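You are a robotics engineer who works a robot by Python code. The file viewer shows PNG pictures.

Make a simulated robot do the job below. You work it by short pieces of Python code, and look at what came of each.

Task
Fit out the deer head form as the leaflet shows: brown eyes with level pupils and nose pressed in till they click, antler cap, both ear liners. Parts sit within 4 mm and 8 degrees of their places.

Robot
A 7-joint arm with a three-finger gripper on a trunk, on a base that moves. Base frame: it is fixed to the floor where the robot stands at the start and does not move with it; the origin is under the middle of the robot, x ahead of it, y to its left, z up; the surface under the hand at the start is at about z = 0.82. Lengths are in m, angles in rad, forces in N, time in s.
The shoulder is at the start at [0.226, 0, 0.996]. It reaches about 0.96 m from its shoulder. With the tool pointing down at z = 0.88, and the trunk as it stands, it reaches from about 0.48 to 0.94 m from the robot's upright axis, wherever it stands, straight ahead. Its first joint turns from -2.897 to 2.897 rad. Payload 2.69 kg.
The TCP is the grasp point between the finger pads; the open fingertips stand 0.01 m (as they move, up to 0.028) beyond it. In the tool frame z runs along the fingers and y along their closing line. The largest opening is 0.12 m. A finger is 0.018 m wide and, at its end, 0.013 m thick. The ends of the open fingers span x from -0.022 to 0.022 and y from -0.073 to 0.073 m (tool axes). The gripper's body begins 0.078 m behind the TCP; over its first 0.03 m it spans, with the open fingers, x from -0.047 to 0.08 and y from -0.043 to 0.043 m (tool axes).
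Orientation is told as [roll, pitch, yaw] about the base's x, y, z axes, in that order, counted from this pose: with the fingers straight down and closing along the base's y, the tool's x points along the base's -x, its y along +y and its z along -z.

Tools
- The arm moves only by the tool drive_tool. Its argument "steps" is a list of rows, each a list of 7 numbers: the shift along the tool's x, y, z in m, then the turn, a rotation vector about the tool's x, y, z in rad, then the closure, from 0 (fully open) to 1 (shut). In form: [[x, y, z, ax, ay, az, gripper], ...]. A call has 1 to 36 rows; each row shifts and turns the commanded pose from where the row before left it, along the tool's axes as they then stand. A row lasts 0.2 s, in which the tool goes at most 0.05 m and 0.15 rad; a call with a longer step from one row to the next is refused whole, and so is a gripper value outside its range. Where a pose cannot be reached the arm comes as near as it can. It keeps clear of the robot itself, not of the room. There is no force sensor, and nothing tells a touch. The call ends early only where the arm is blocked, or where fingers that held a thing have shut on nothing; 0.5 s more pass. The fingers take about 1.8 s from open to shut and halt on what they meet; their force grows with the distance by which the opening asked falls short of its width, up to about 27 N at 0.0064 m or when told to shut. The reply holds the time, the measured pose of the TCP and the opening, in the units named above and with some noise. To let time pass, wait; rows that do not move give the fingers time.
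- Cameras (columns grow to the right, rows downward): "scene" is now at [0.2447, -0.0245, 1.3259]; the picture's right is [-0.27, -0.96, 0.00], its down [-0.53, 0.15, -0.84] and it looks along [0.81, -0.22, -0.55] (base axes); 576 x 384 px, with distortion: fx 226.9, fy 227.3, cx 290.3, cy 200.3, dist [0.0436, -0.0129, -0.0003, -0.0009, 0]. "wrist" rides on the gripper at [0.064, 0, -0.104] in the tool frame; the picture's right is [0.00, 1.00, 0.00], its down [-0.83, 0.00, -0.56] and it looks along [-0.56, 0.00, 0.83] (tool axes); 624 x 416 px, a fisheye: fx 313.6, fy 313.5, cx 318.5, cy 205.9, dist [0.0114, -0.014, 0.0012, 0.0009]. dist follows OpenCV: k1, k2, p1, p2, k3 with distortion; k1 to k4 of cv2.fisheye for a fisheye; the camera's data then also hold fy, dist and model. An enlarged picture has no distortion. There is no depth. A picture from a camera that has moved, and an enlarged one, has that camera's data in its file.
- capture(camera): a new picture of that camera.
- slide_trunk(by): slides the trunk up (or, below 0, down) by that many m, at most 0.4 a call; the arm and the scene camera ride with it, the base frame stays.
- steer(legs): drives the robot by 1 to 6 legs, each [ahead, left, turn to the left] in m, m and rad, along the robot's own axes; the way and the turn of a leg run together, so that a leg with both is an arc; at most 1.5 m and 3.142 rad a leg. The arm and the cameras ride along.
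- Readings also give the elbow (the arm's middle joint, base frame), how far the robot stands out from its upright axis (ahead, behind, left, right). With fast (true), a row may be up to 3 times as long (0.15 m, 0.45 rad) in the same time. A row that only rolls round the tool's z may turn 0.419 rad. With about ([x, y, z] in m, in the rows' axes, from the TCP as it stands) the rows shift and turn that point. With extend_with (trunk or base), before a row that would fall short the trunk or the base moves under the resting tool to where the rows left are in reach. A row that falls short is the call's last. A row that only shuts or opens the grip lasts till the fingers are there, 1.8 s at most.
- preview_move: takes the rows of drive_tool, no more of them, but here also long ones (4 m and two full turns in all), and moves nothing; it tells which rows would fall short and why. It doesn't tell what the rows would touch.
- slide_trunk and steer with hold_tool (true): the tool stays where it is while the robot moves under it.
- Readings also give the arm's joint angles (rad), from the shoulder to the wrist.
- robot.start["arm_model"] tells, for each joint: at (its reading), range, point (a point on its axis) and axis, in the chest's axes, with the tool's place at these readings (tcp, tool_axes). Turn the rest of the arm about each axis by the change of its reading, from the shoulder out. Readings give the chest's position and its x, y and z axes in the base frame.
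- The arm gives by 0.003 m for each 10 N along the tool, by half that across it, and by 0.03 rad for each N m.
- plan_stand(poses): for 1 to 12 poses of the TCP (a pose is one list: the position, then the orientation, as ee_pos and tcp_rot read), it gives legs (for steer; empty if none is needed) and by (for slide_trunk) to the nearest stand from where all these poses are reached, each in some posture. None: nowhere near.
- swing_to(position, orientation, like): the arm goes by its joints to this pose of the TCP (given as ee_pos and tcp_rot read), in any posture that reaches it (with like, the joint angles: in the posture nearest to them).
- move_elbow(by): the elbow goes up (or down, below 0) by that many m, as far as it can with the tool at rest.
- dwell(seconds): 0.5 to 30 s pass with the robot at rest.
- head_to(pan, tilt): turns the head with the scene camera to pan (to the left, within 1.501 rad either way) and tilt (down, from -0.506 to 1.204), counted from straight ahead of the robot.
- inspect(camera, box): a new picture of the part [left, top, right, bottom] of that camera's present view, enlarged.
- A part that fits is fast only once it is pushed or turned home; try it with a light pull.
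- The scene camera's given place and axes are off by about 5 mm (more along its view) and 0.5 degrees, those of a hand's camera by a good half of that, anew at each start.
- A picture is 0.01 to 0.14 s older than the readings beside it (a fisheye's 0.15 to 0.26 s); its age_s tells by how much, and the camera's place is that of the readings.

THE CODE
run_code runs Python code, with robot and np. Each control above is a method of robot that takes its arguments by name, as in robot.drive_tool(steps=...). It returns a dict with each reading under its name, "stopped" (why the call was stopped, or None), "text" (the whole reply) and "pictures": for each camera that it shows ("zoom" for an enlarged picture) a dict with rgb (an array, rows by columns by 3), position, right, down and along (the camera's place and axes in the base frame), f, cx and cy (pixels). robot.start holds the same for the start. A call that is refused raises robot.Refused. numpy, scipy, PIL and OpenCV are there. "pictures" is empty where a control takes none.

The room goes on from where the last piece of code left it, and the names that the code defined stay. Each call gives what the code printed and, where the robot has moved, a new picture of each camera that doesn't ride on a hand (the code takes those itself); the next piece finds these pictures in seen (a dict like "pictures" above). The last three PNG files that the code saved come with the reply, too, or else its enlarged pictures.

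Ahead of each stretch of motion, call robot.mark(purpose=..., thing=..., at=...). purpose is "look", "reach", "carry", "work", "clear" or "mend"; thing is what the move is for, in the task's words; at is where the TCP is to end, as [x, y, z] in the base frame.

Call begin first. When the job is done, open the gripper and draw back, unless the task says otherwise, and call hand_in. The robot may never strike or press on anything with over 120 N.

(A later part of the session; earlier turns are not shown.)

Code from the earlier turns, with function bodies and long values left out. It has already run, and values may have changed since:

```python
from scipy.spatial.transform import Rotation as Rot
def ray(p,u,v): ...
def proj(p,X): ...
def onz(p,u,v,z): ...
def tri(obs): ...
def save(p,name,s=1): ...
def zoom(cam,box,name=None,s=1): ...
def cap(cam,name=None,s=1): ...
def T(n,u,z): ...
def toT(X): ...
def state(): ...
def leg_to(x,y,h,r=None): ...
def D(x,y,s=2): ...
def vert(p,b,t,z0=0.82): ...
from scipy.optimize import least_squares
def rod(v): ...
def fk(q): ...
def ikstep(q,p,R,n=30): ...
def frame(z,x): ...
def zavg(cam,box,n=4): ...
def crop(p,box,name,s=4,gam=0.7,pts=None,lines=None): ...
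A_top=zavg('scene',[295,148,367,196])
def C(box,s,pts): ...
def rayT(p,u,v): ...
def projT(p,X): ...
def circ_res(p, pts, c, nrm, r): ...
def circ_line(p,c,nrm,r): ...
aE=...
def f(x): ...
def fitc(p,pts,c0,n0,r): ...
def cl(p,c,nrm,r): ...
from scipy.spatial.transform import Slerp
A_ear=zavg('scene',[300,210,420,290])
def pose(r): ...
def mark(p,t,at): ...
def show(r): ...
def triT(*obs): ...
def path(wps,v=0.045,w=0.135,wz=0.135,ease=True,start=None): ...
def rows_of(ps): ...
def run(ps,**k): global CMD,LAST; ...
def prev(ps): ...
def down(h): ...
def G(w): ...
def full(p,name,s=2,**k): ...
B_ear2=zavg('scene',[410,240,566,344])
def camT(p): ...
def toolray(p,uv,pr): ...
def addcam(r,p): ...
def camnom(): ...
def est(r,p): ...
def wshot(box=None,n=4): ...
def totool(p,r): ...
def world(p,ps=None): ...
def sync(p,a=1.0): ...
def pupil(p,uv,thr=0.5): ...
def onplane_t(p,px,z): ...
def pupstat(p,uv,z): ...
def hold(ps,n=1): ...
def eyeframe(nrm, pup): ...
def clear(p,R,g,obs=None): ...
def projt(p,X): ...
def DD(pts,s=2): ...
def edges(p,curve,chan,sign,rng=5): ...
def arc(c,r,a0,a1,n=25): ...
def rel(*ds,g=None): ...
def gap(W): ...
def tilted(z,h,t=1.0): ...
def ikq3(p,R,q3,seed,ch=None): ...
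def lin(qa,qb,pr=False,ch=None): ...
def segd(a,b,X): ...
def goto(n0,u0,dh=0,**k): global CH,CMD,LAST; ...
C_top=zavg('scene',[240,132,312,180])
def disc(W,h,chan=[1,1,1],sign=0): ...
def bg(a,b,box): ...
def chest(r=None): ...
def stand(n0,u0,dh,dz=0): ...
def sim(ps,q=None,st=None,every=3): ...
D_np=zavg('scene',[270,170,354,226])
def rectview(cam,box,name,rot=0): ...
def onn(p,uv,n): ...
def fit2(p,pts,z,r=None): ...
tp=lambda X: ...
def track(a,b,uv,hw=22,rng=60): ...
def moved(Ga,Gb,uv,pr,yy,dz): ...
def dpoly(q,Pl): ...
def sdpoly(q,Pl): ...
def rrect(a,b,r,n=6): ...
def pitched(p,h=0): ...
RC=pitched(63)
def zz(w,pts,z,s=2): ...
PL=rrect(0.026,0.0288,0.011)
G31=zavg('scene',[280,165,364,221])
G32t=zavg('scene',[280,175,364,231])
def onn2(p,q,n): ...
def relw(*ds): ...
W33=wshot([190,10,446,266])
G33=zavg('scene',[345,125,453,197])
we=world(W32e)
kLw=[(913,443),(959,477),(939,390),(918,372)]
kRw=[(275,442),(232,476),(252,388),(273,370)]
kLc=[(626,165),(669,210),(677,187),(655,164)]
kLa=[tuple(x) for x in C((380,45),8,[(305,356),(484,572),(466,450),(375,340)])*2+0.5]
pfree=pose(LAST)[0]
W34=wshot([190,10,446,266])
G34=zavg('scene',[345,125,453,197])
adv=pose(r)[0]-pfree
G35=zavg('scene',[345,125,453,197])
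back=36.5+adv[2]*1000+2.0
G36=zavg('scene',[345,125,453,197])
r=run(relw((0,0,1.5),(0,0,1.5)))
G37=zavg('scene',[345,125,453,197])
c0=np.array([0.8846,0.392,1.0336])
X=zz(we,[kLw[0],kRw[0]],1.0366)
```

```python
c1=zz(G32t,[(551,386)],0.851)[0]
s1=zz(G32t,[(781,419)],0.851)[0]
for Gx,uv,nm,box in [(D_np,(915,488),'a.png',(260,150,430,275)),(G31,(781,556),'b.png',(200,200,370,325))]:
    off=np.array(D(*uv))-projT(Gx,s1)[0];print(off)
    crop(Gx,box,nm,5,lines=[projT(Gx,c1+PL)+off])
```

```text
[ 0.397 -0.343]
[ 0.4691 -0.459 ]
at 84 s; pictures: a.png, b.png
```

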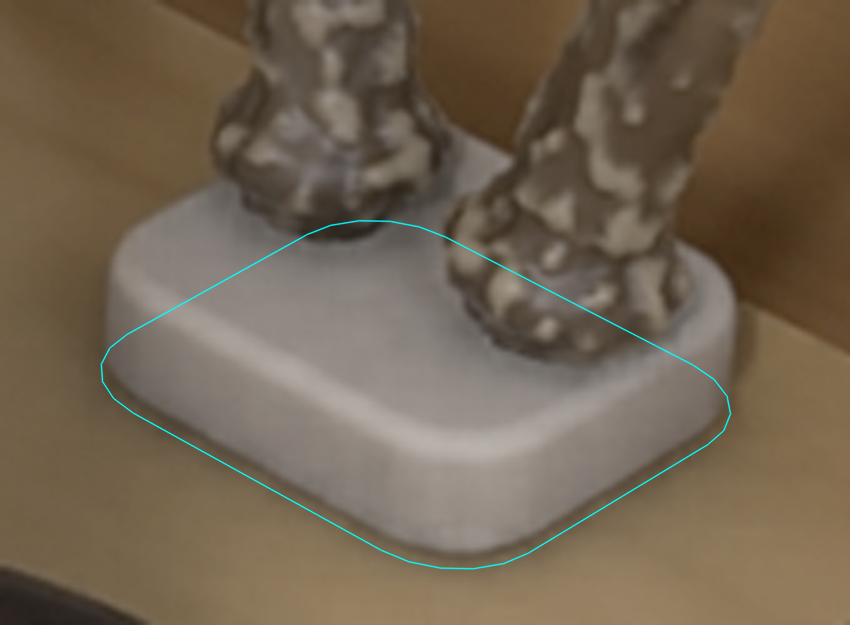

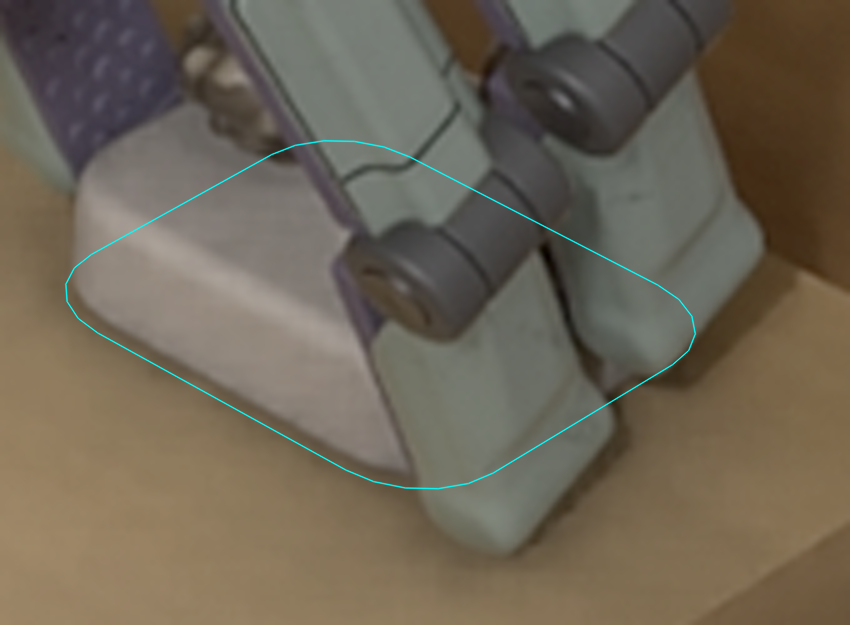

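```python
for nm,Gx in [('press',G35),('pull1',G36),('pull2',G37)]:
    print(nm,[np.round(track(G34,Gx,uv,hw=14)[0]-uv,1) for uv in [(558,335),(500,400),(835,50),(703,372),(865,445),(255,310)]])
W37=wshot([190,10,446,266])
print([np.round(track(W34,W37,uv,hw=20)[0]-uv,1) for uv in [(600,685),(1055,240),(145,240),(600,475)]])
```

```text
press [array([-0.5,  5.5]), array([0., 5.]), array([-2.5,  6.5]), array([-1.,  6.]), array([0.5, 3.5]), array([1., 3.])]
pull1 [array([ 0. , -0.5]), array([ 0. , -0.5]), array([ 1., -2.]), array([ 0.5, -1. ]), array([ 0.5, -1. ]), array([ 0., -1.])]
pull2 [array([ 1., -1.]), array([ 1., -1.]), array([ 3. , -2.5]), array([ 2. , -2.5]), array([ 1. , -0.5]), array([ 0.5, -0.5])]
[array([ 0. , -0.5]), array([ 4., -7.]), array([-3.5, -6.5]), array([ 3. , -0.5])]
at 84 s; pictures: 515_zoom.png, 516_zoom.png, 517_zoom.png
```

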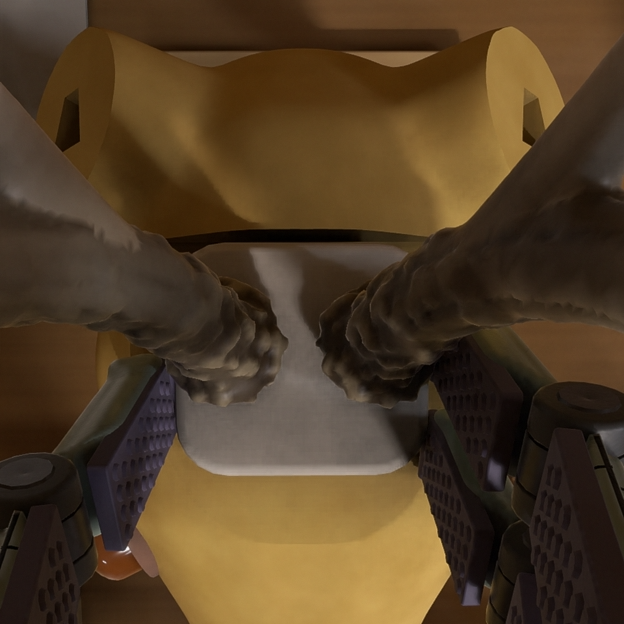

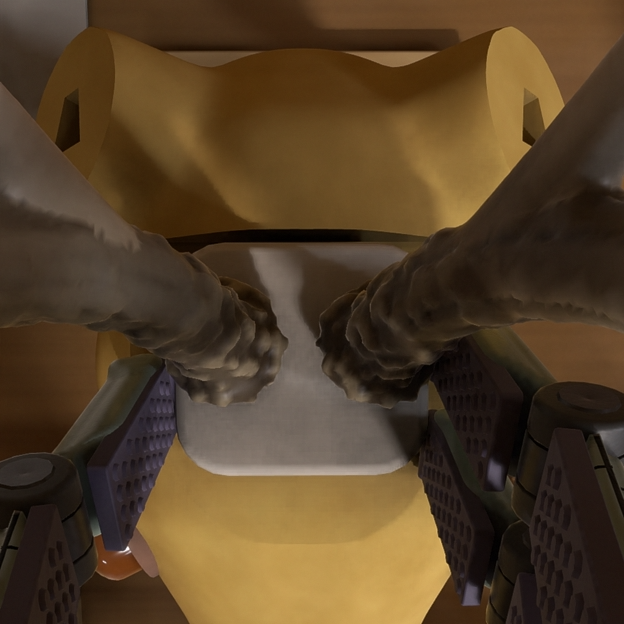

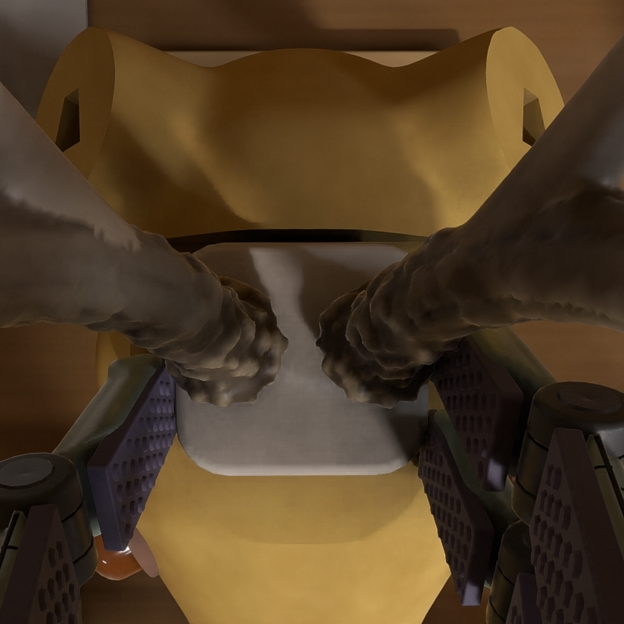

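```python
r=run(relw((0,0,-5),(0,0,-10),(0,0,-14.5),(0,0,-14.5)))
print('adv',pose(r)[0]-pfree)
G38=zavg('scene',[345,125,453,197])
r=run(relw((0,0,7),(0,0,14.5),(0,0,14.5),(0,0,14.5)))
print('adv',pose(r)[0]-pfree)
G39=zavg('scene',[345,125,453,197])
for nm,Gx in [('press',G38),('pull',G39)]:
    print(nm,bg(G33,Gx,(20,220,420,384)),[np.round(track(G34,Gx,uv,hw=14)[0]-uv,1) for uv in [(558,335),(500,400),(835,50),(703,372),(865,445),(255,310)]])
crop(G39,(200,150,400,280),'a.png',5)
```

```text
t 84.5 stop None p [0.8655 0.3935 1.0681] x [0.887  0.0054 0.4618] z [ 0.4618 -0.0072 -0.887 ] w 0.058
 q [-0.59, 1.929, 1.335, 0.897, 1.419, 1.492, -0.014] elbow [0.427  0.3633 1.1331] trunk [-0.573, 0.04]
 err tool mm [  4.7377  -0.5036 -11.7485] rot mrad [-7.1987  8.7882 -5.3948]
adv [ 0.0003  0.0007 -0.0286]
t 85.4 stop None p [0.866  0.3927 1.0704] x [0.8938 0.001  0.4484] z [ 0.4484  0.0025 -0.8938] w 0.058
 q [-0.576, 1.943, 1.342, 0.874, 1.419, 1.511, -0.003] elbow [0.4329 0.3569 1.1331] trunk [-0.573, 0.04]
 err tool mm [-0.3155  0.3409 -0.6309] rot mrad [ 2.5043 -6.2399 -0.9912]
adv [ 0.0008 -0.0001 -0.0263]
press [-0.32  2.16] [array([-1.5,  7. ]), array([-0.5,  7. ]), array([-4.5,  8. ]), array([-2.5,  8.5]), array([-1.,  5.]), array([0., 5.])]
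pull [ 0.04 -0.3 ] [array([ 4. , -7.5]), array([ 3. , -7.5]), array([  8., -10.]), array([ 5. , -7.5]), array([ 1., -2.]), array([ 0.5, -1.5])]
at 85 s; pictures: scene, a.png
```

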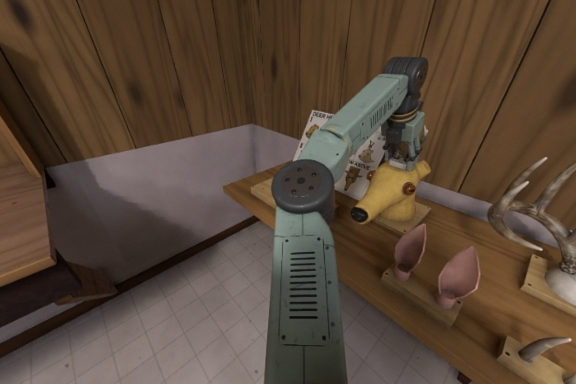

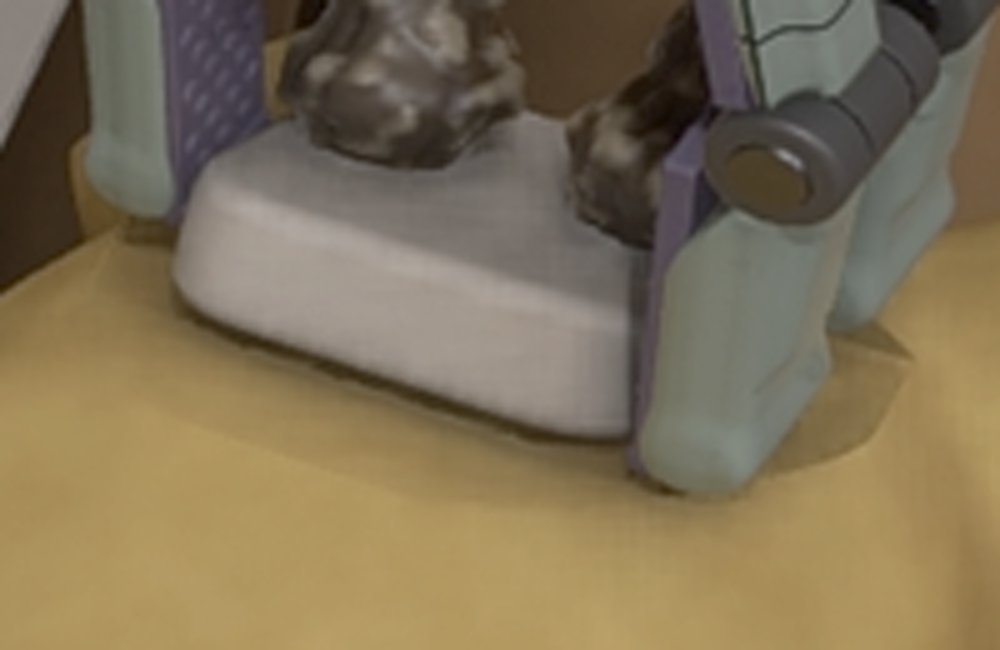

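```python
full(B_ear2,'a.png');D_ear=zavg('scene',[360,215,510,315]);full(D_ear,'b.png');full(A_ear,'c.png')
```

```text
at 85 s; pictures: a.png, b.png, c.png
```

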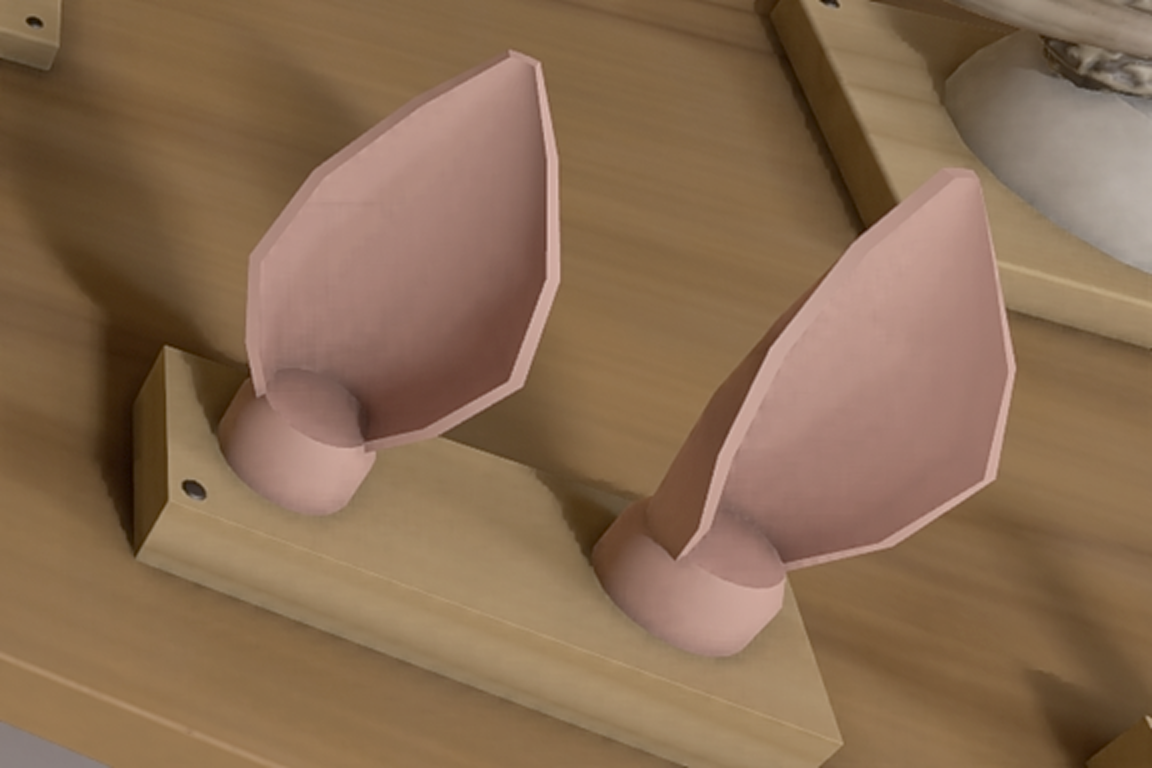

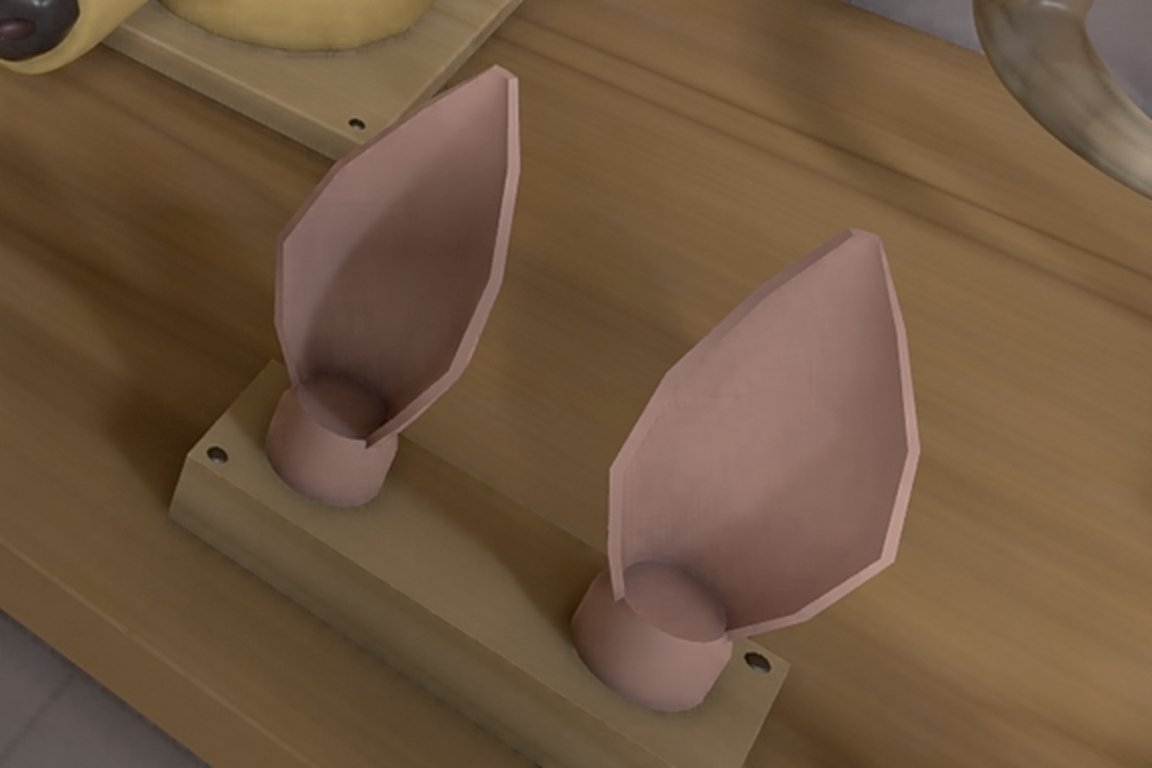

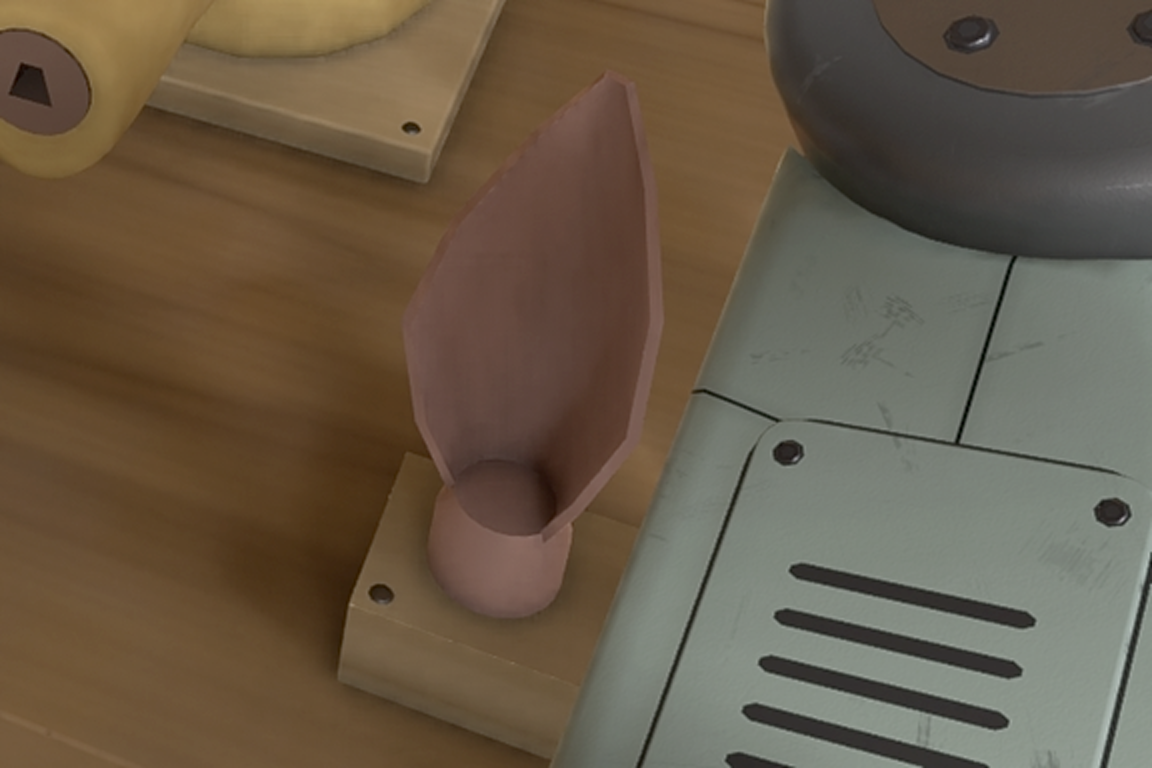

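```python
def tl(pairs): return np.array([triT((B_ear2,a),(D_ear,b))[0] for a,b in pairs])
e1l=tl([((260,395),(294,387)),((253,346),(280,322)),((255,259),(281,241)),((320,172),(337,165)),((511,53),(495,69))])
e1r=tl([((366,448),(367,444)),((517,385),(454,374)),((553,279),(497,278)),((552,157),(514,165)),((538,64),(513,79))])
e2l=tl([((680,559),(619,599)),((722,455),(616,469)),((776,348),(667,377)),((948,172),(851,232))])
e2r=tl([((787,566),(728,635)),((991,479),(888,560)),((1011,369),(913,451)),((975,175),(878,238))])
for a in (e1l,e1r,e2l,e2r): print(a)
for a,b in [(e1l[2],e1r[1]),(e1l[3],e1r[2]),(e2l[1],e2r[1]),(e2l[2],e2r[2])]:
    d=a-b;print(np.degrees(np.arctan2(-d[0],d[1])),np.linalg.norm(d),(a+b)/2)
print('top centres',tl([((316,408),(344,405)),((733,548),(675,601))]),'screw',tl([((194,490),(217,455))]))
def fith(p,pts,z):
    X=zz(p,pts,z)[:,:2];a=np.linalg.lstsq(np.c_[2*X,np.ones(len(X))],(X**2).sum(1),rcond=None)[0];return a[:2],np.sqrt(a[2]+a[:2]@a[:2])
print(fith(D_ear,[(266,443),(280,477),(310,499),(345,507),(378,491)],0.851),fith(D_ear,[(573,628),(590,668),(625,698),(668,712),(702,699)],0.851))
print(fith(D_ear,[(623,592),(645,622),(690,641),(725,622),(705,585),(660,561)],0.881))
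# sockets
KEY=np.array([[-0.0065,0.0072,0],[-0.0065,-0.0072,0],[0.0065,-0.0035,0],[0.0065,0.0035,0]])
rimL=[(890,279),(925,305),(960,370),(985,435),(998,495),(990,540),(965,556),(925,528),(888,462),(864,390),(857,330),(866,291)]
rimR=[(300,279),(268,305),(232,370),(207,435),(195,495),(201,538),(228,555),(265,527),(299,462),(321,390),(328,330),(321,288)]
rimC=[(605,111),(640,121),(680,153),(710,195),(723,232),(708,254),(670,243),(630,208),(600,165),(590,130)]
def sock(x,side):
    c=np.array([x[0],x[1]+side*x[2],x[3]]);a=np.array([x[4],side*x[5],1.]);F=frame(a,[1,0,0])@rod([0,0,-side*x[6]]);return c,F
def f(x):
    cL,FL=sock(x,-1);cR,FR=sock(x,1);K=KEY*x[8];Rz=rod([0,0,x[13]]);m=np.array([0.8846,0.392,0]);wv=lambda X:(X-m)@Rz.T+m
    return np.r_[circ_res(we,DD(rimL),wv(cL),Rz@FL[:,2],x[7]),circ_res(we,DD(rimR),wv(cR),Rz@FR[:,2],x[7]),(projT(we,wv(cL+K@FL.T))-DD(kLw)).ravel(),(projT(we,wv(cR+(K*[1,-1,1])@FR.T))-DD(kRw)).ravel(),
      circ_res(C_top,DD(rimC)+x[9:11],cL,FL[:,2],x[7]),(projT(C_top,cL+K@FL.T)-DD(kLc)-x[9:11]).ravel(),circ_res(A_top,aE+x[11:13],cL,FL[:,2],x[7]),(projT(A_top,cL+K@FL.T)-DD(kLa)-x[11:13]).ravel(),
      (projT(C_top,[0.8846,0.3922,1.0340])-DD([(324,216.5)])-x[9:11]).ravel(),(projT(A_top,[0.8846,0.3922,1.0340])-DD([(511,246.5)])-x[11:13]).ravel()]
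s=least_squares(f,[0.944,0.392,0.057,1.031,0.23,0.95,0.01,0.02,1,.1,.1,.1,.1,0.001],x_scale=[.01]*4+[.1]*3+[.01,.1,5,5,5,5,.01]);print(s.x,np.std(s.fun));XS=s.x
cL,FL=sock(XS,-1);cR,FR=sock(XS,1);print(cL,cR,FL)
```

```text
[[0.6669 0.2554 0.878 ]
 [0.6623 0.2649 0.9025]
 [0.6664 0.2732 0.9303]
 [0.6735 0.267  0.9618]
 [0.6836 0.2392 1.0099]]
[[0.6604 0.229  0.8786]
 [0.6495 0.2137 0.9313]
 [0.6606 0.2151 0.9607]
 [0.6733 0.2242 0.9894]
 [0.6816 0.2339 1.0104]]
[[0.6593 0.1555 0.8782]
 [0.6488 0.17   0.9304]
 [0.6578 0.17   0.961 ]
 [0.6817 0.152  1.0099]]
[[0.6686 0.1305 0.8791]
 [0.669  0.1117 0.9311]
 [0.677  0.119  0.9604]
 [0.683  0.1468 1.0104]]
-15.838535404045775 0.06181935110815302 [0.658  0.2434 0.9308]
-13.95259529004043 0.05347431318207211 [0.6671 0.2411 0.9613]
19.095734327446706 0.06170994094037592 [0.6589 0.1408 0.9308]
20.556671905993756 0.05445541480989443 [0.6674 0.1445 0.9607]
top centres [[0.6695 0.2408 0.8788]
 [0.6653 0.1444 0.8827]] screw [[0.647  0.2654 0.8519]]
(array([0.6709, 0.2405]), np.float64(0.017500584722165955)) (array([0.6708, 0.1447]), np.float64(0.017278753179154473))
(array([0.6675, 0.1451]), np.float64(0.013181787061821361))
[ 0.9413  0.392   0.0553  1.0322  0.2463  0.9683  0.0179  0.0212  1.0066 -8.4129  0.5374 -4.2082 -0.4068  0.0079] 0.8109916431495631
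[0.9413 0.3367 1.0322] [0.9413 0.4473 1.0322] [[ 0.9845 -0.0176  0.1742]
 [ 0.134   0.7161 -0.685 ]
 [-0.1127  0.6977  0.7074]]
at 85 s; pictures: none, as the robot has not moved
```

```python
EA1=np.array([0.6675,0.2415,0.8505]);EA2=np.array([0.6675,0.1455,0.8505]);Y1,Y2=-15.,19.5
aR_=np.array([0.174,0.69,0.703]);FR=frame(aR_,[1,0,0]);FL=frame(aR_*[1,-1,1],[1,0,0])
RE=pitched(8);EG=np.array([0.010,0,0.0245])-0.0275*RE[:,2]
def earpose(c,F,d=(0,0,0),g=0): return (c+F@(EG+np.array(d)),F@RE,g)
F1=rod([0,0,np.radians(Y1)]);F2=rod([0,0,np.radians(Y2)])
go=G(0.056);gc=G(0.046);g7=G(0.069)
ps0=relw((0,0,-3,gc),(0,0,-5,gc),(0,0,-5,g7),(-6,0,6,g7),(-24,0,24,g7))
tg=earpose(EA1,F1,(-0.04,0,0.008),go)
mid=Slerp([0,1],Rot.from_matrix([RC,tg[1]]))
ps=path([([0.76,0.375,1.10],mid(0.15).as_matrix(),G(0.066)),([0.635,0.30,1.03],mid(0.6).as_matrix(),G(0.06)),([0.605,0.26,0.94],mid(0.9).as_matrix(),go),tg],start=ps0[-1])
def carry(c,F,cs,Fs,side,g):
    m=Slerp([0,1],Rot.from_matrix([F,Fs]));M=lambda t:m(t).as_matrix()
    if side>0: w=[earpose(c+[0,0.005,0.12],M(0.05),g=g),earpose(np.array([0.73,0.36,1.05]),M(0.4),g=g),earpose(np.array([0.83,0.475,1.075]),M(0.85),g=g)]
    else: w=[earpose(c+[0.005,0.01,0.10],M(0.05),g=g),earpose(np.array([0.76,0.25,1.05]),M(0.4),g=g),earpose(np.array([0.86,0.295,1.07]),M(0.85),g=g)]
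    return w+[earpose(cs,Fs,(-0.012,0,0.04),g)]
p1_=earpose(EA1,F1,g=go)
ps2=[list(p1_)]+path(carry(EA1,F1,cR,FR,1,go)+[earpose(cR,FR,g=go)],start=list(p1_),v=0.06,w=0.2)
print(len(ps0+ps+ps2));prev(ps0[-1:]+ps+ps2);qq=sim(ps0+ps+ps2)
print(np.array([clear(*x,np.vstack([e1l,e1r,[[0.68,0.392,0.97],[0.68,0.365,0.95],[0.75,0.37,0.99]]])).min() for x in ps]))
```

```text
29
25 would fall short: row 11 (row 11: joint 4 at its end (1 is at the shoulder); short by 0.041 m and 0.087 rad; another posture of the arm reaches the last pose; with extend_with the robot looks for a place from which the rows are in reach)
0 [0.867 0.393 1.067] [-0.58  1.94  1.34  0.88  1.42  1.5  -0.  ] 0.0 elb [0.431 0.359 1.131]
3 [0.861 0.393 1.076] [-0.59  1.95  1.33  0.89  1.41  1.52 -0.01] 0.0 elb [0.427 0.36  1.135]
6 [0.782 0.382 1.1  ] [-0.92  1.94  1.19  1.34  1.35  1.44 -0.16] 0.0 elb [0.332 0.417 1.137]
9 [0.676 0.333 1.069] [-1.35  1.73  1.03  2.02  1.42  1.13 -0.34] 0.0001 elb [0.187 0.462 1.069]
12 [0.613 0.274 0.986] [-1.63  1.34  1.21  2.5   1.77  0.81 -0.38] 0.0 elb [0.091 0.443 0.925]
15 [0.612 0.256 0.887] [-1.86  1.04  1.7   2.53  1.99  0.5   0.01] 0.0001 elb [0.048 0.373 0.807]
18 [0.651 0.248 0.961] [-1.57  1.02  1.37  2.5   2.06  0.71 -0.27] 0.0001 elb [0.13  0.411 0.812]
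21 [0.697 0.341 1.067] [-1.37  1.25  1.04  2.15  1.68  0.78 -0.35] 0.0 elb [0.181 0.456 0.898]
24 [0.783 0.476 1.097] [-1.13  1.38  0.94  1.54  1.4   0.86 -0.22] 0.0 elb [0.263 0.462 0.945]
27 [0.928 0.489 1.073] [-0.74  1.49  0.95  0.97  1.34  0.83 -0.17] 0.0001 elb [0.393 0.419 0.984]
28 [0.929 0.469 1.054] [-0.77  1.45  0.99  1.07  1.38  0.77 -0.24] 0.0 elb [0.385 0.423 0.969]
[0.0921 0.0708 0.0616 0.0592 0.0427 0.0245 0.0202 0.0231 0.0164 0.01   0.0036]
at 85 s; pictures: scene
```

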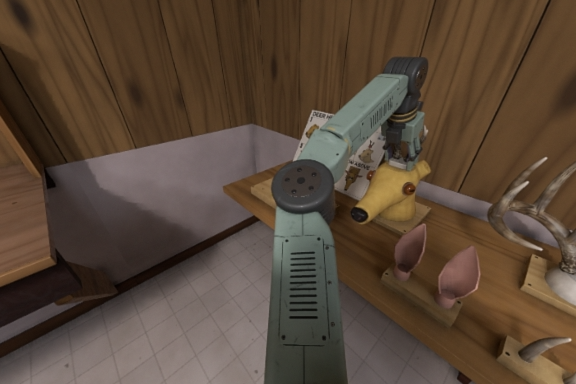

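```python
r=run(ps0[:2]+ps0[1:2])
mark('clear','antler cap',ps0[-1][0]+[-0.05,0,0])
r=run(relw((0,0,1.5,gc),(0,0,1.5,g7),(-6,0,10,g7),(-24,0,29,g7)))
G40=zavg('scene',[345,125,453,197]);full(G40,'b.png')
print([np.round(track(G34,G40,uv,hw=12)[0]-uv,1) for uv in [(490,415),(835,50),(865,445),(255,310)]])
mark('reach','ear liner',EA1+F1@EG)
r=goto(-0.05,0.03,np.radians(21))
tg=earpose(EA1,F1,(-0.045,0,0.006),go)
mid=Slerp([0,1],Rot.from_matrix([RC,tg[1]]))
ps=path([([0.70,0.36,1.085],mid(0.25).as_matrix(),G(0.066)),([0.615,0.305,1.02],mid(0.6).as_matrix(),G(0.06)),([0.595,0.27,0.94],mid(0.9).as_matrix(),go),tg])
prev(ps+ps2);qq=sim(ps+ps2)
print(np.array([clear(*x,np.vstack([e1l,e1r,[[0.68,0.392,0.97],[0.68,0.365,0.95],[0.75,0.37,0.99]]])).min() for x in ps]))
```

```text
t 86.1 stop None p [0.8658 0.3934 1.0689] x [0.8879 0.0028 0.46  ] z [ 0.46    0.0014 -0.8879] w 0.058
 q [-0.59, 1.934, 1.337, 0.901, 1.421, 1.496, -0.016] elbow [0.4297 0.362  1.1312] trunk [-0.573, 0.04]
 err tool mm [ 1.0939 -0.3936 -3.8409] rot mrad [ 1.4248  6.7611 -2.7731]
t 87.6 stop None p [0.8425 0.3938 1.0956] x [0.8902 0.0019 0.4556] z [ 0.4556 -0.     -0.8902] w 0.0683
 q [-0.644, 1.974, 1.304, 0.946, 1.391, 1.538, -0.03] elbow [0.4102 0.3681 1.1447] trunk [-0.573, 0.04]
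 err tool mm [ 0.6731 -0.7532 -1.474 ] rot mrad [-0.0369  1.762  -1.8851]
[array([1.5, 3. ]), array([-3.,  1.]), array([0.5, 1. ]), array([0.5, 1. ])]
t 88.8 stop None p [0.7985 0.3923 1.0949] x [ 0.8916 -0.0008  0.4529] z [ 0.4529 -0.0014 -0.8916] w 0.0683
 q [-0.641, 1.974, 1.306, 0.944, 1.389, 1.539, -0.028] elbow [0.3682 0.3669 1.1463] trunk [-0.573, 0.04]
chest [0.0713 0.0747 0.9953] 0.36571032958188104
23 every row is in reach
0 [0.778 0.387 1.094] [-0.76  1.96  1.26  1.13  1.37  1.49 -0.1 ] 0.0001 elb [0.336 0.393 1.142]
3 [0.662 0.341 1.069] [-1.27  1.77  1.08  1.92  1.42  1.14 -0.32] 0.0 elb [0.172 0.461 1.083]
6 [0.601 0.286 0.982] [-1.56  1.39  1.25  2.42  1.82  0.77 -0.4 ] 0.0 elb [0.072 0.456 0.942]
9 [0.607 0.258 0.885] [-1.71  1.07  1.68  2.45  2.15  0.47 -0.16] 0.0 elb [0.045 0.402 0.818]
12 [0.651 0.248 0.961] [-1.43  1.07  1.36  2.4   2.17  0.68 -0.36] 0.0001 elb [0.127 0.43  0.83 ]
15 [0.697 0.341 1.067] [-1.28  1.3   1.08  2.05  1.73  0.72 -0.37] 0.0 elb [0.17  0.463 0.916]
18 [0.783 0.476 1.097] [-1.04  1.42  0.97  1.42  1.39  0.82 -0.18] 0.0001 elb [0.254 0.459 0.96 ]
21 [0.928 0.489 1.073] [-0.59  1.55  0.92  0.69  1.28  0.84 -0.02] 0.0 elb [0.397 0.387 1.009]
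22 [0.929 0.469 1.054] [-0.63  1.5   0.97  0.83  1.32  0.78 -0.11] 0.0001 elb [0.386 0.396 0.989]
[0.0628 0.055  0.0648 0.0512 0.0385 0.0338 0.0365 0.0279 0.0176 0.0082]
at 89 s; pictures: scene, b.png
```

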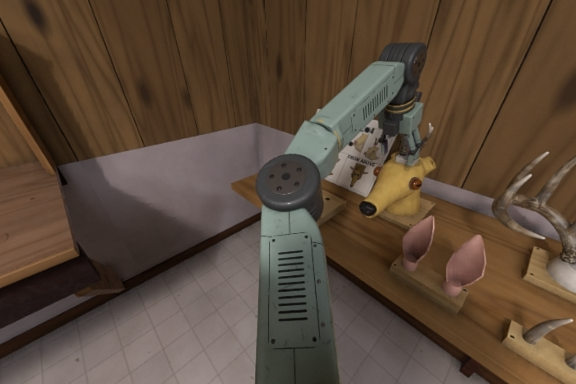

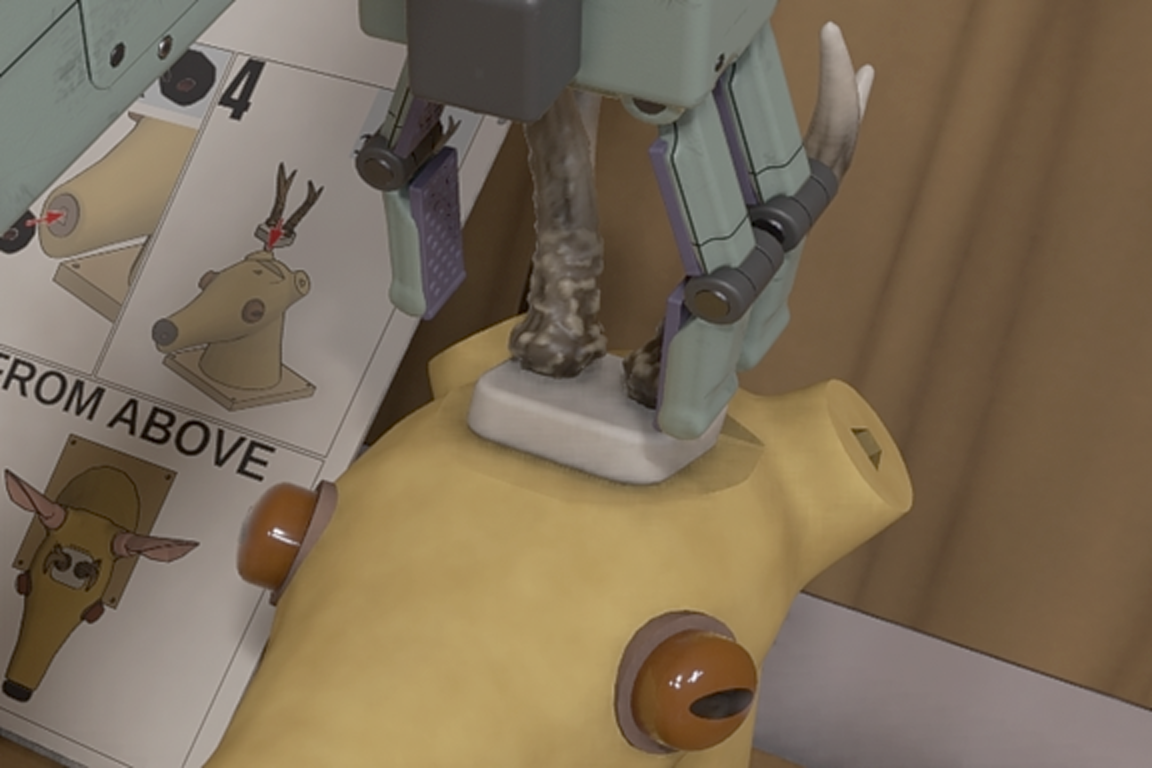

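```python
r=run(hold(ps,2))
W40=wshot([190,20,446,276]);w=world(W40)
def earlines(p,c,F,off=(0,0)): return [circ_line(p,c+F[:,2]*z,F[:,2],rr)+off for z,rr in ((0,0.0175),(0.02,0.0175),(0.028,0.0135))]
full(w,'a.png',lines=earlines(w,EA1,F1))
W40f=wshot();full(W40f,'c.png')
G41=zavg('scene',[345,205,480,295]);full(G41,'b.png')
```

```text
t 91.4 stop None p [0.6065 0.2613 0.8838] x [ 0.1299 -0.038   0.9908] z [ 0.9566 -0.2582 -0.1353] w 0.0564
 q [-1.717, 0.993, 1.653, 2.44, 2.077, 0.52, -0.047] elbow [0.0465 0.389  0.7977] trunk [-0.573, 0.04]
 err tool mm [-1.2619 -3.3168 -1.598 ] rot mrad [-1.8645  3.8628  3.1283]
at 91 s; pictures: scene, a.png, c.png, b.png
```

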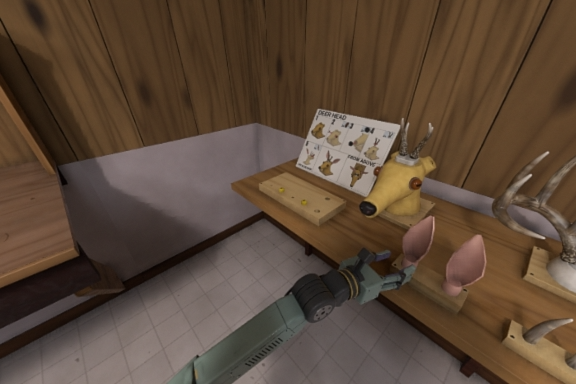

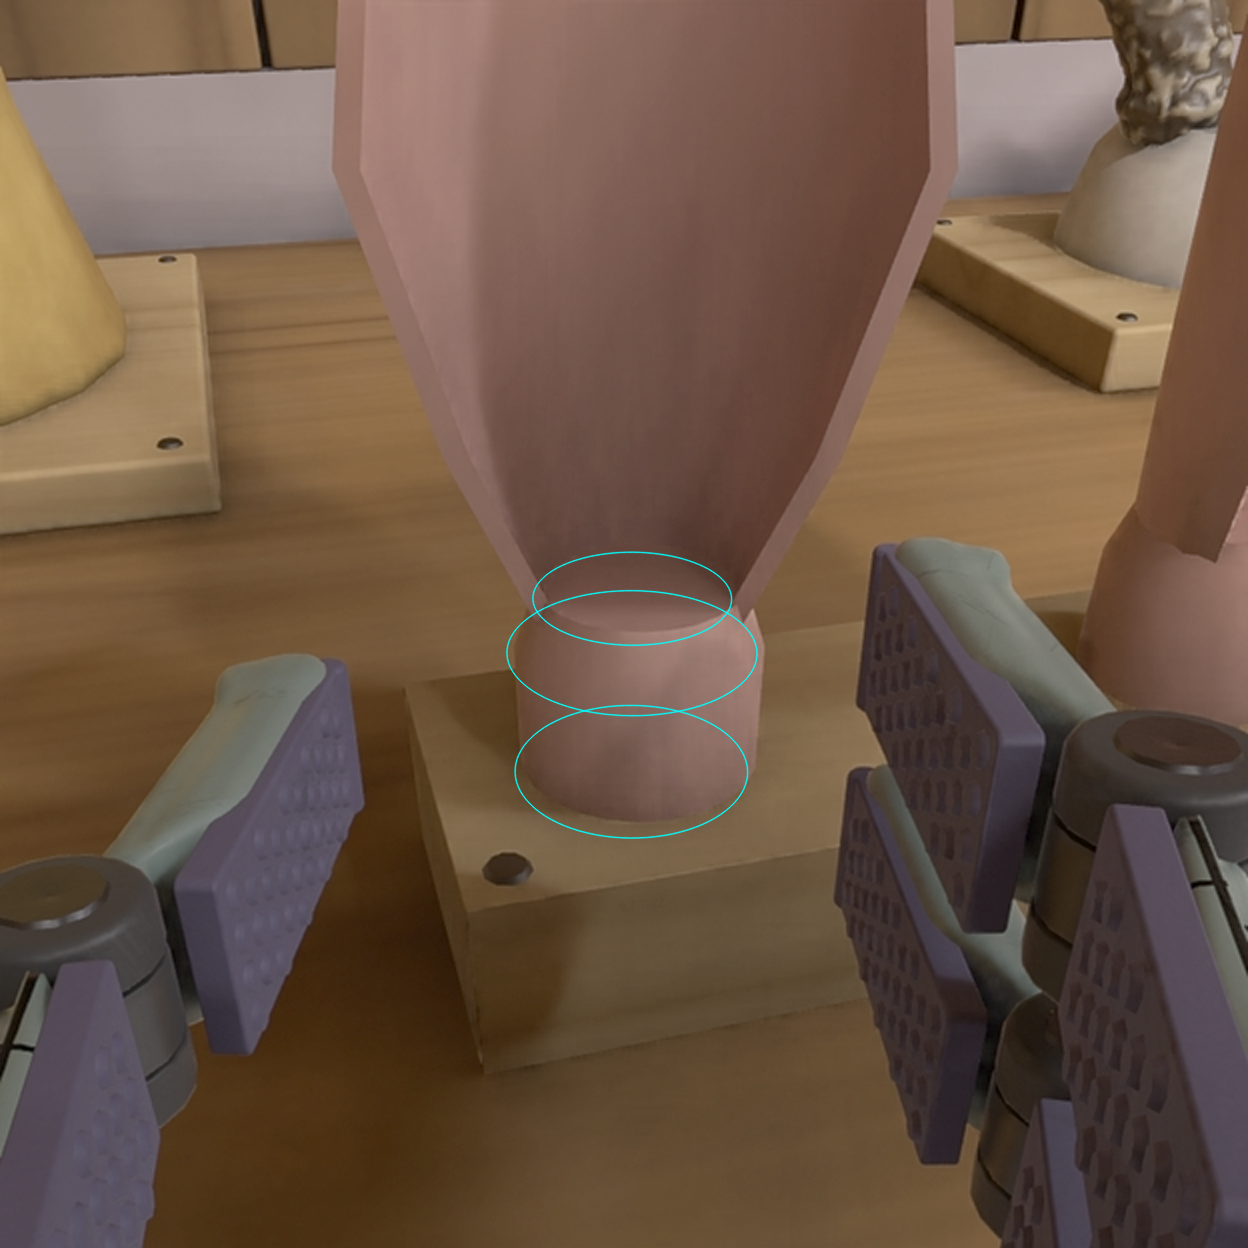

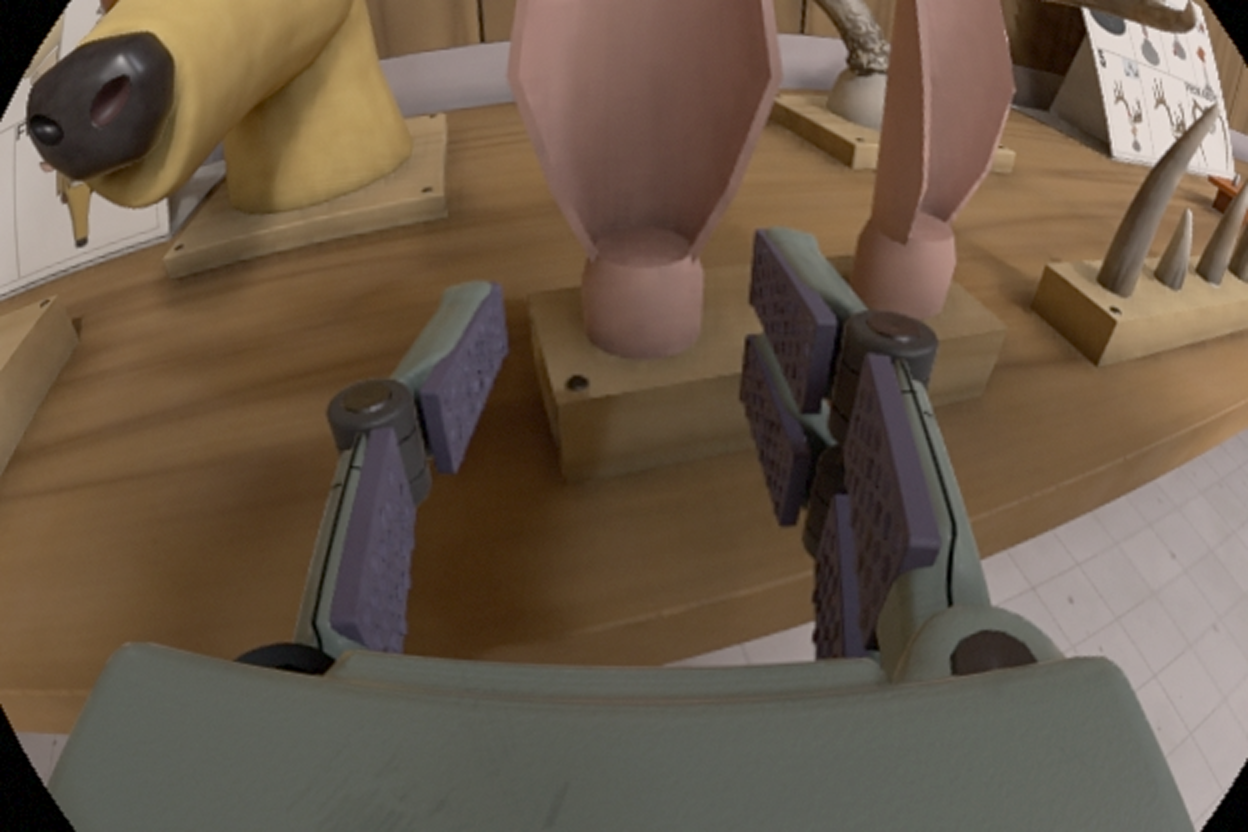

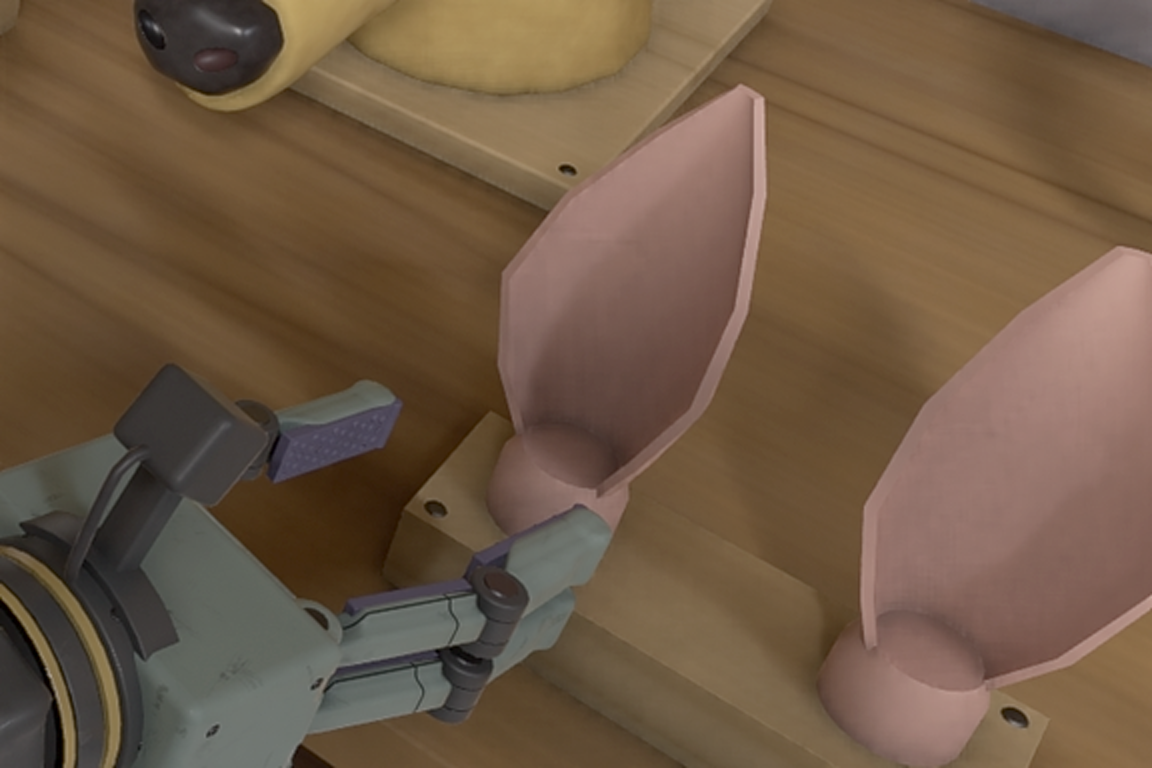

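```python
P,R=W40['pose'];tp=lambda X:P+np.array(X)@R.T
tips=np.array([[0.009,-0.0282,0.0266],[-0.009,-0.0282,0.0266]])
print(projt(W40,tips)*2+0.5);off=(np.array([(401,406),(384,445)])-(projT(G41,tp(tips))*2+0.5));print(off);off=off.mean(0)
for a,b in [((958,168),(706,410)),((930,169),(692,404)),((744,622),(597,496)),((332,169),(498,362)),((507,868),(435,508)),((403,688),(491,412))]:
    X,e=triT((w,a),(G41,np.array(b)-off));print(X,e,1000*F1.T@(X-EA1))
crop(W40,(200,220,440,430),'a.png',5,gam=0.8)
```

```text
[[343.8404 661.3687]
 [362.2771 807.7411]]
[[-2.6113  0.5524]
 [ 0.1847 -4.5276]]
[0.652  0.211  0.9309] [0.0004 0.0004] [ -7.0802 -33.4778  80.3948]
[0.6514 0.2145 0.931 ] [0.0004 0.0004] [ -8.5544 -30.2755  80.5441]
[0.6602 0.228  0.8767] [0.0003 0.0003] [ -3.5607 -14.9636  26.2236]
[0.6325 0.2674 0.933 ] [0.0096 0.0096] [-40.5448  15.9735  82.4974]
[0.6464 0.2646 0.8522] [0.0001 0.0001] [-26.308   16.8205   1.7137]
[0.7024 0.2715 0.8487] [0.0001 0.0001] [25.913  38.0258 -1.8141]
at 91 s; pictures: a.png
```

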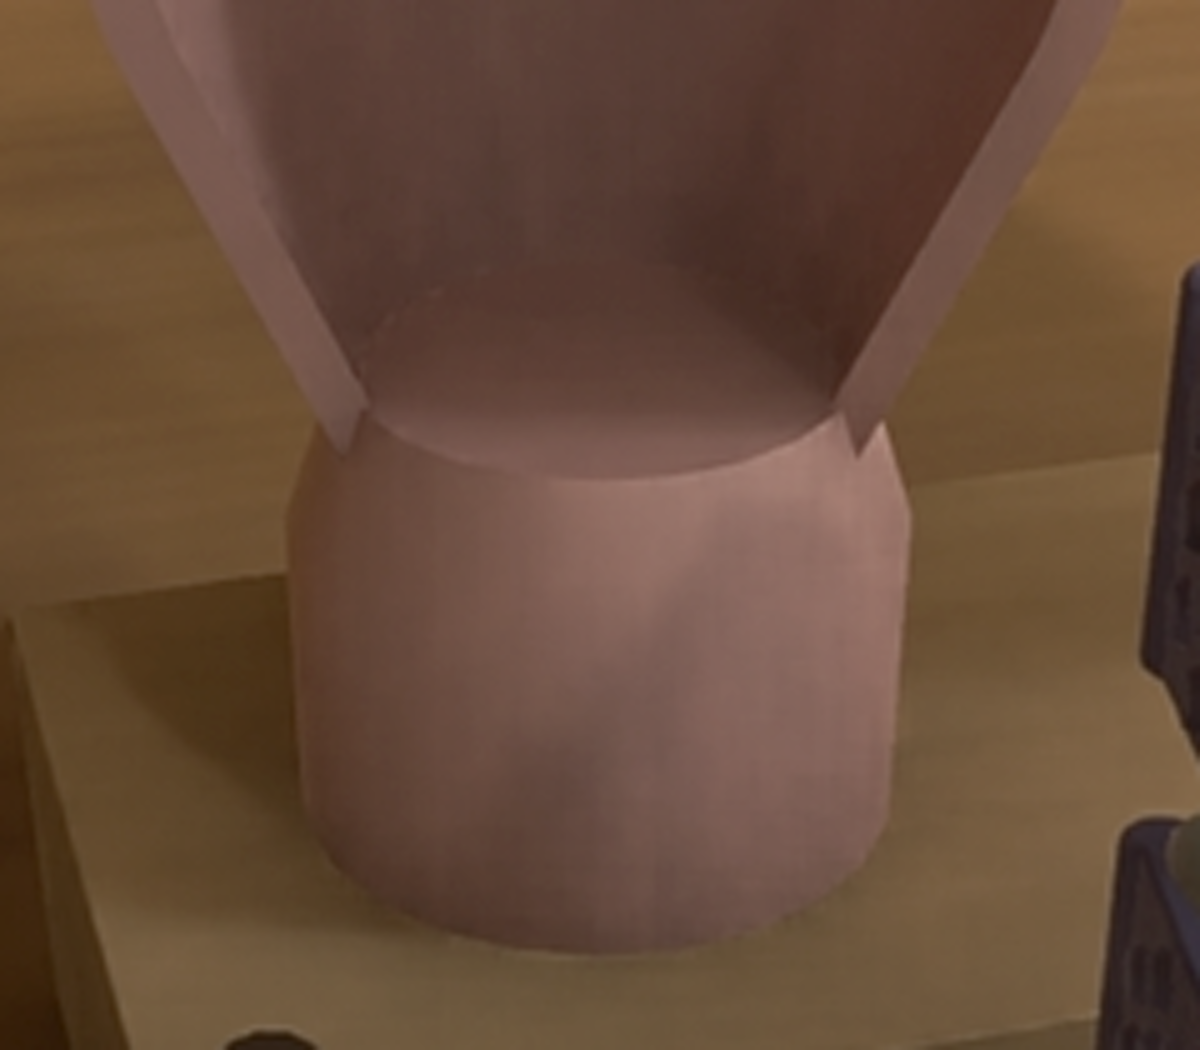

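```python
cb=C((200,220),5,[(305,815),(330,868),(385,910),(480,944),(595,955),(710,943),(800,912),(862,865),(888,818)])*2+0.5
ct=C((200,220),5,[(372,410),(440,452),(520,473),(610,479),(700,471),(780,447),(838,412),(600,257)])*2+0.5
for z in (0.849,0.8505,0.852): print(z,fith(w,cb,z),fith(w,ct,z+0.030))
X=zz(w,[(332,169),(958,168),(360,170),(930,169)],0.931);print(X,np.degrees(np.arctan2(-(X[0]-X[1])[0],(X[0]-X[1])[1])),np.degrees(np.arctan2(-(X[2]-X[3])[0],(X[2]-X[3])[1])))
bt=C((200,220),5,[(345,458),(859,458)])*2+0.5
Xb=zz(w,bt,0.8765);print(Xb)
sd=C((200,220),5,[(286,525),(911,525)])*2+0.5
print(1000*(zz(w,sd,0.8725)-EA1)@F1)
print(1000*(X-EA1)@F1,1000*(Xb-EA1)@F1)
```

```text
0.849 (array([0.6734, 0.2388]), np.float64(0.018414052906078025)) (array([0.6693, 0.2397]), np.float64(0.01338731902734501))
0.8505 (array([0.6713, 0.2394]), np.float64(0.018162033202420422)) (array([0.6664, 0.2405]), np.float64(0.013135041904374473))
0.852 (array([0.6691, 0.24  ]), np.float64(0.01791001349875195)) (array([0.6635, 0.2413]), np.float64(0.012882764781423204))
[[0.6654 0.2741 0.931 ]
 [0.6498 0.2118 0.931 ]
 [0.6642 0.2714 0.931 ]
 [0.6501 0.2148 0.931 ]] -14.037341839874584 -13.998953453263361
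[[0.6669 0.2548 0.8765]
 [0.6598 0.228  0.8765]]
[[ -4.0518  16.091   22.    ]
 [ -4.0228 -18.128   22.    ]]
[[-10.4385  30.9322  80.5   ]
 [ -9.3594 -33.289   80.5   ]
 [-10.8872  28.0053  80.5   ]
 [ -9.8683 -30.3092  80.5   ]] [[ -3.9755  12.6882  26.    ]
 [ -3.9462 -15.0297  26.    ]]
at 91 s; pictures: none, as the robot has not moved
```

```python
EA1=np.array([0.671,0.2394,0.8505]);F1=rod([0,0,np.radians(-14)]);sync(W40,0.85)
ROLL=rod([np.radians(3),0,0])
Rg=F1@ROLL@RE;pg=EA1+F1@(EG+[0,-0.0008,0.0008]);g=G(0.026)
print(Rg[:,0])
r=run(hold(path([(pg,Rg,G(0.051))],v=0.018))+[[pg,Rg,g]])
W41=wshot([170,0,466,316]);w=world(W41);full(w,'a.png',lines=[circ_line(w,EA1,[0,0,1],0.018)])
G42=zavg('scene',[345,205,480,295]);full(G42,'b.png')
print([np.round(track(G41,G42,uv,hw=12)[0]-uv,1) for uv in [(750,95),(567,170)]])
```

```text
[ 0.1225 -0.084   0.9889]
t 93.6 stop None p [0.6566 0.2429 0.8808] x [ 0.127  -0.0874  0.988 ] z [ 0.9634 -0.2264 -0.1439] w 0.0396
 q [-1.52, 0.867, 1.576, 2.382, 2.32, 0.641, -0.14] elbow [0.112  0.3842 0.763 ] trunk [-0.573, 0.04]
 err tool mm [ 1.4654 -0.741   2.2676] rot mrad [ 5.8252 -5.2485  2.333 ]
[array([-18. ,  -7.5]), array([ 0.5, -0.5])]
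at 94 s; pictures: scene, a.png, b.png
```

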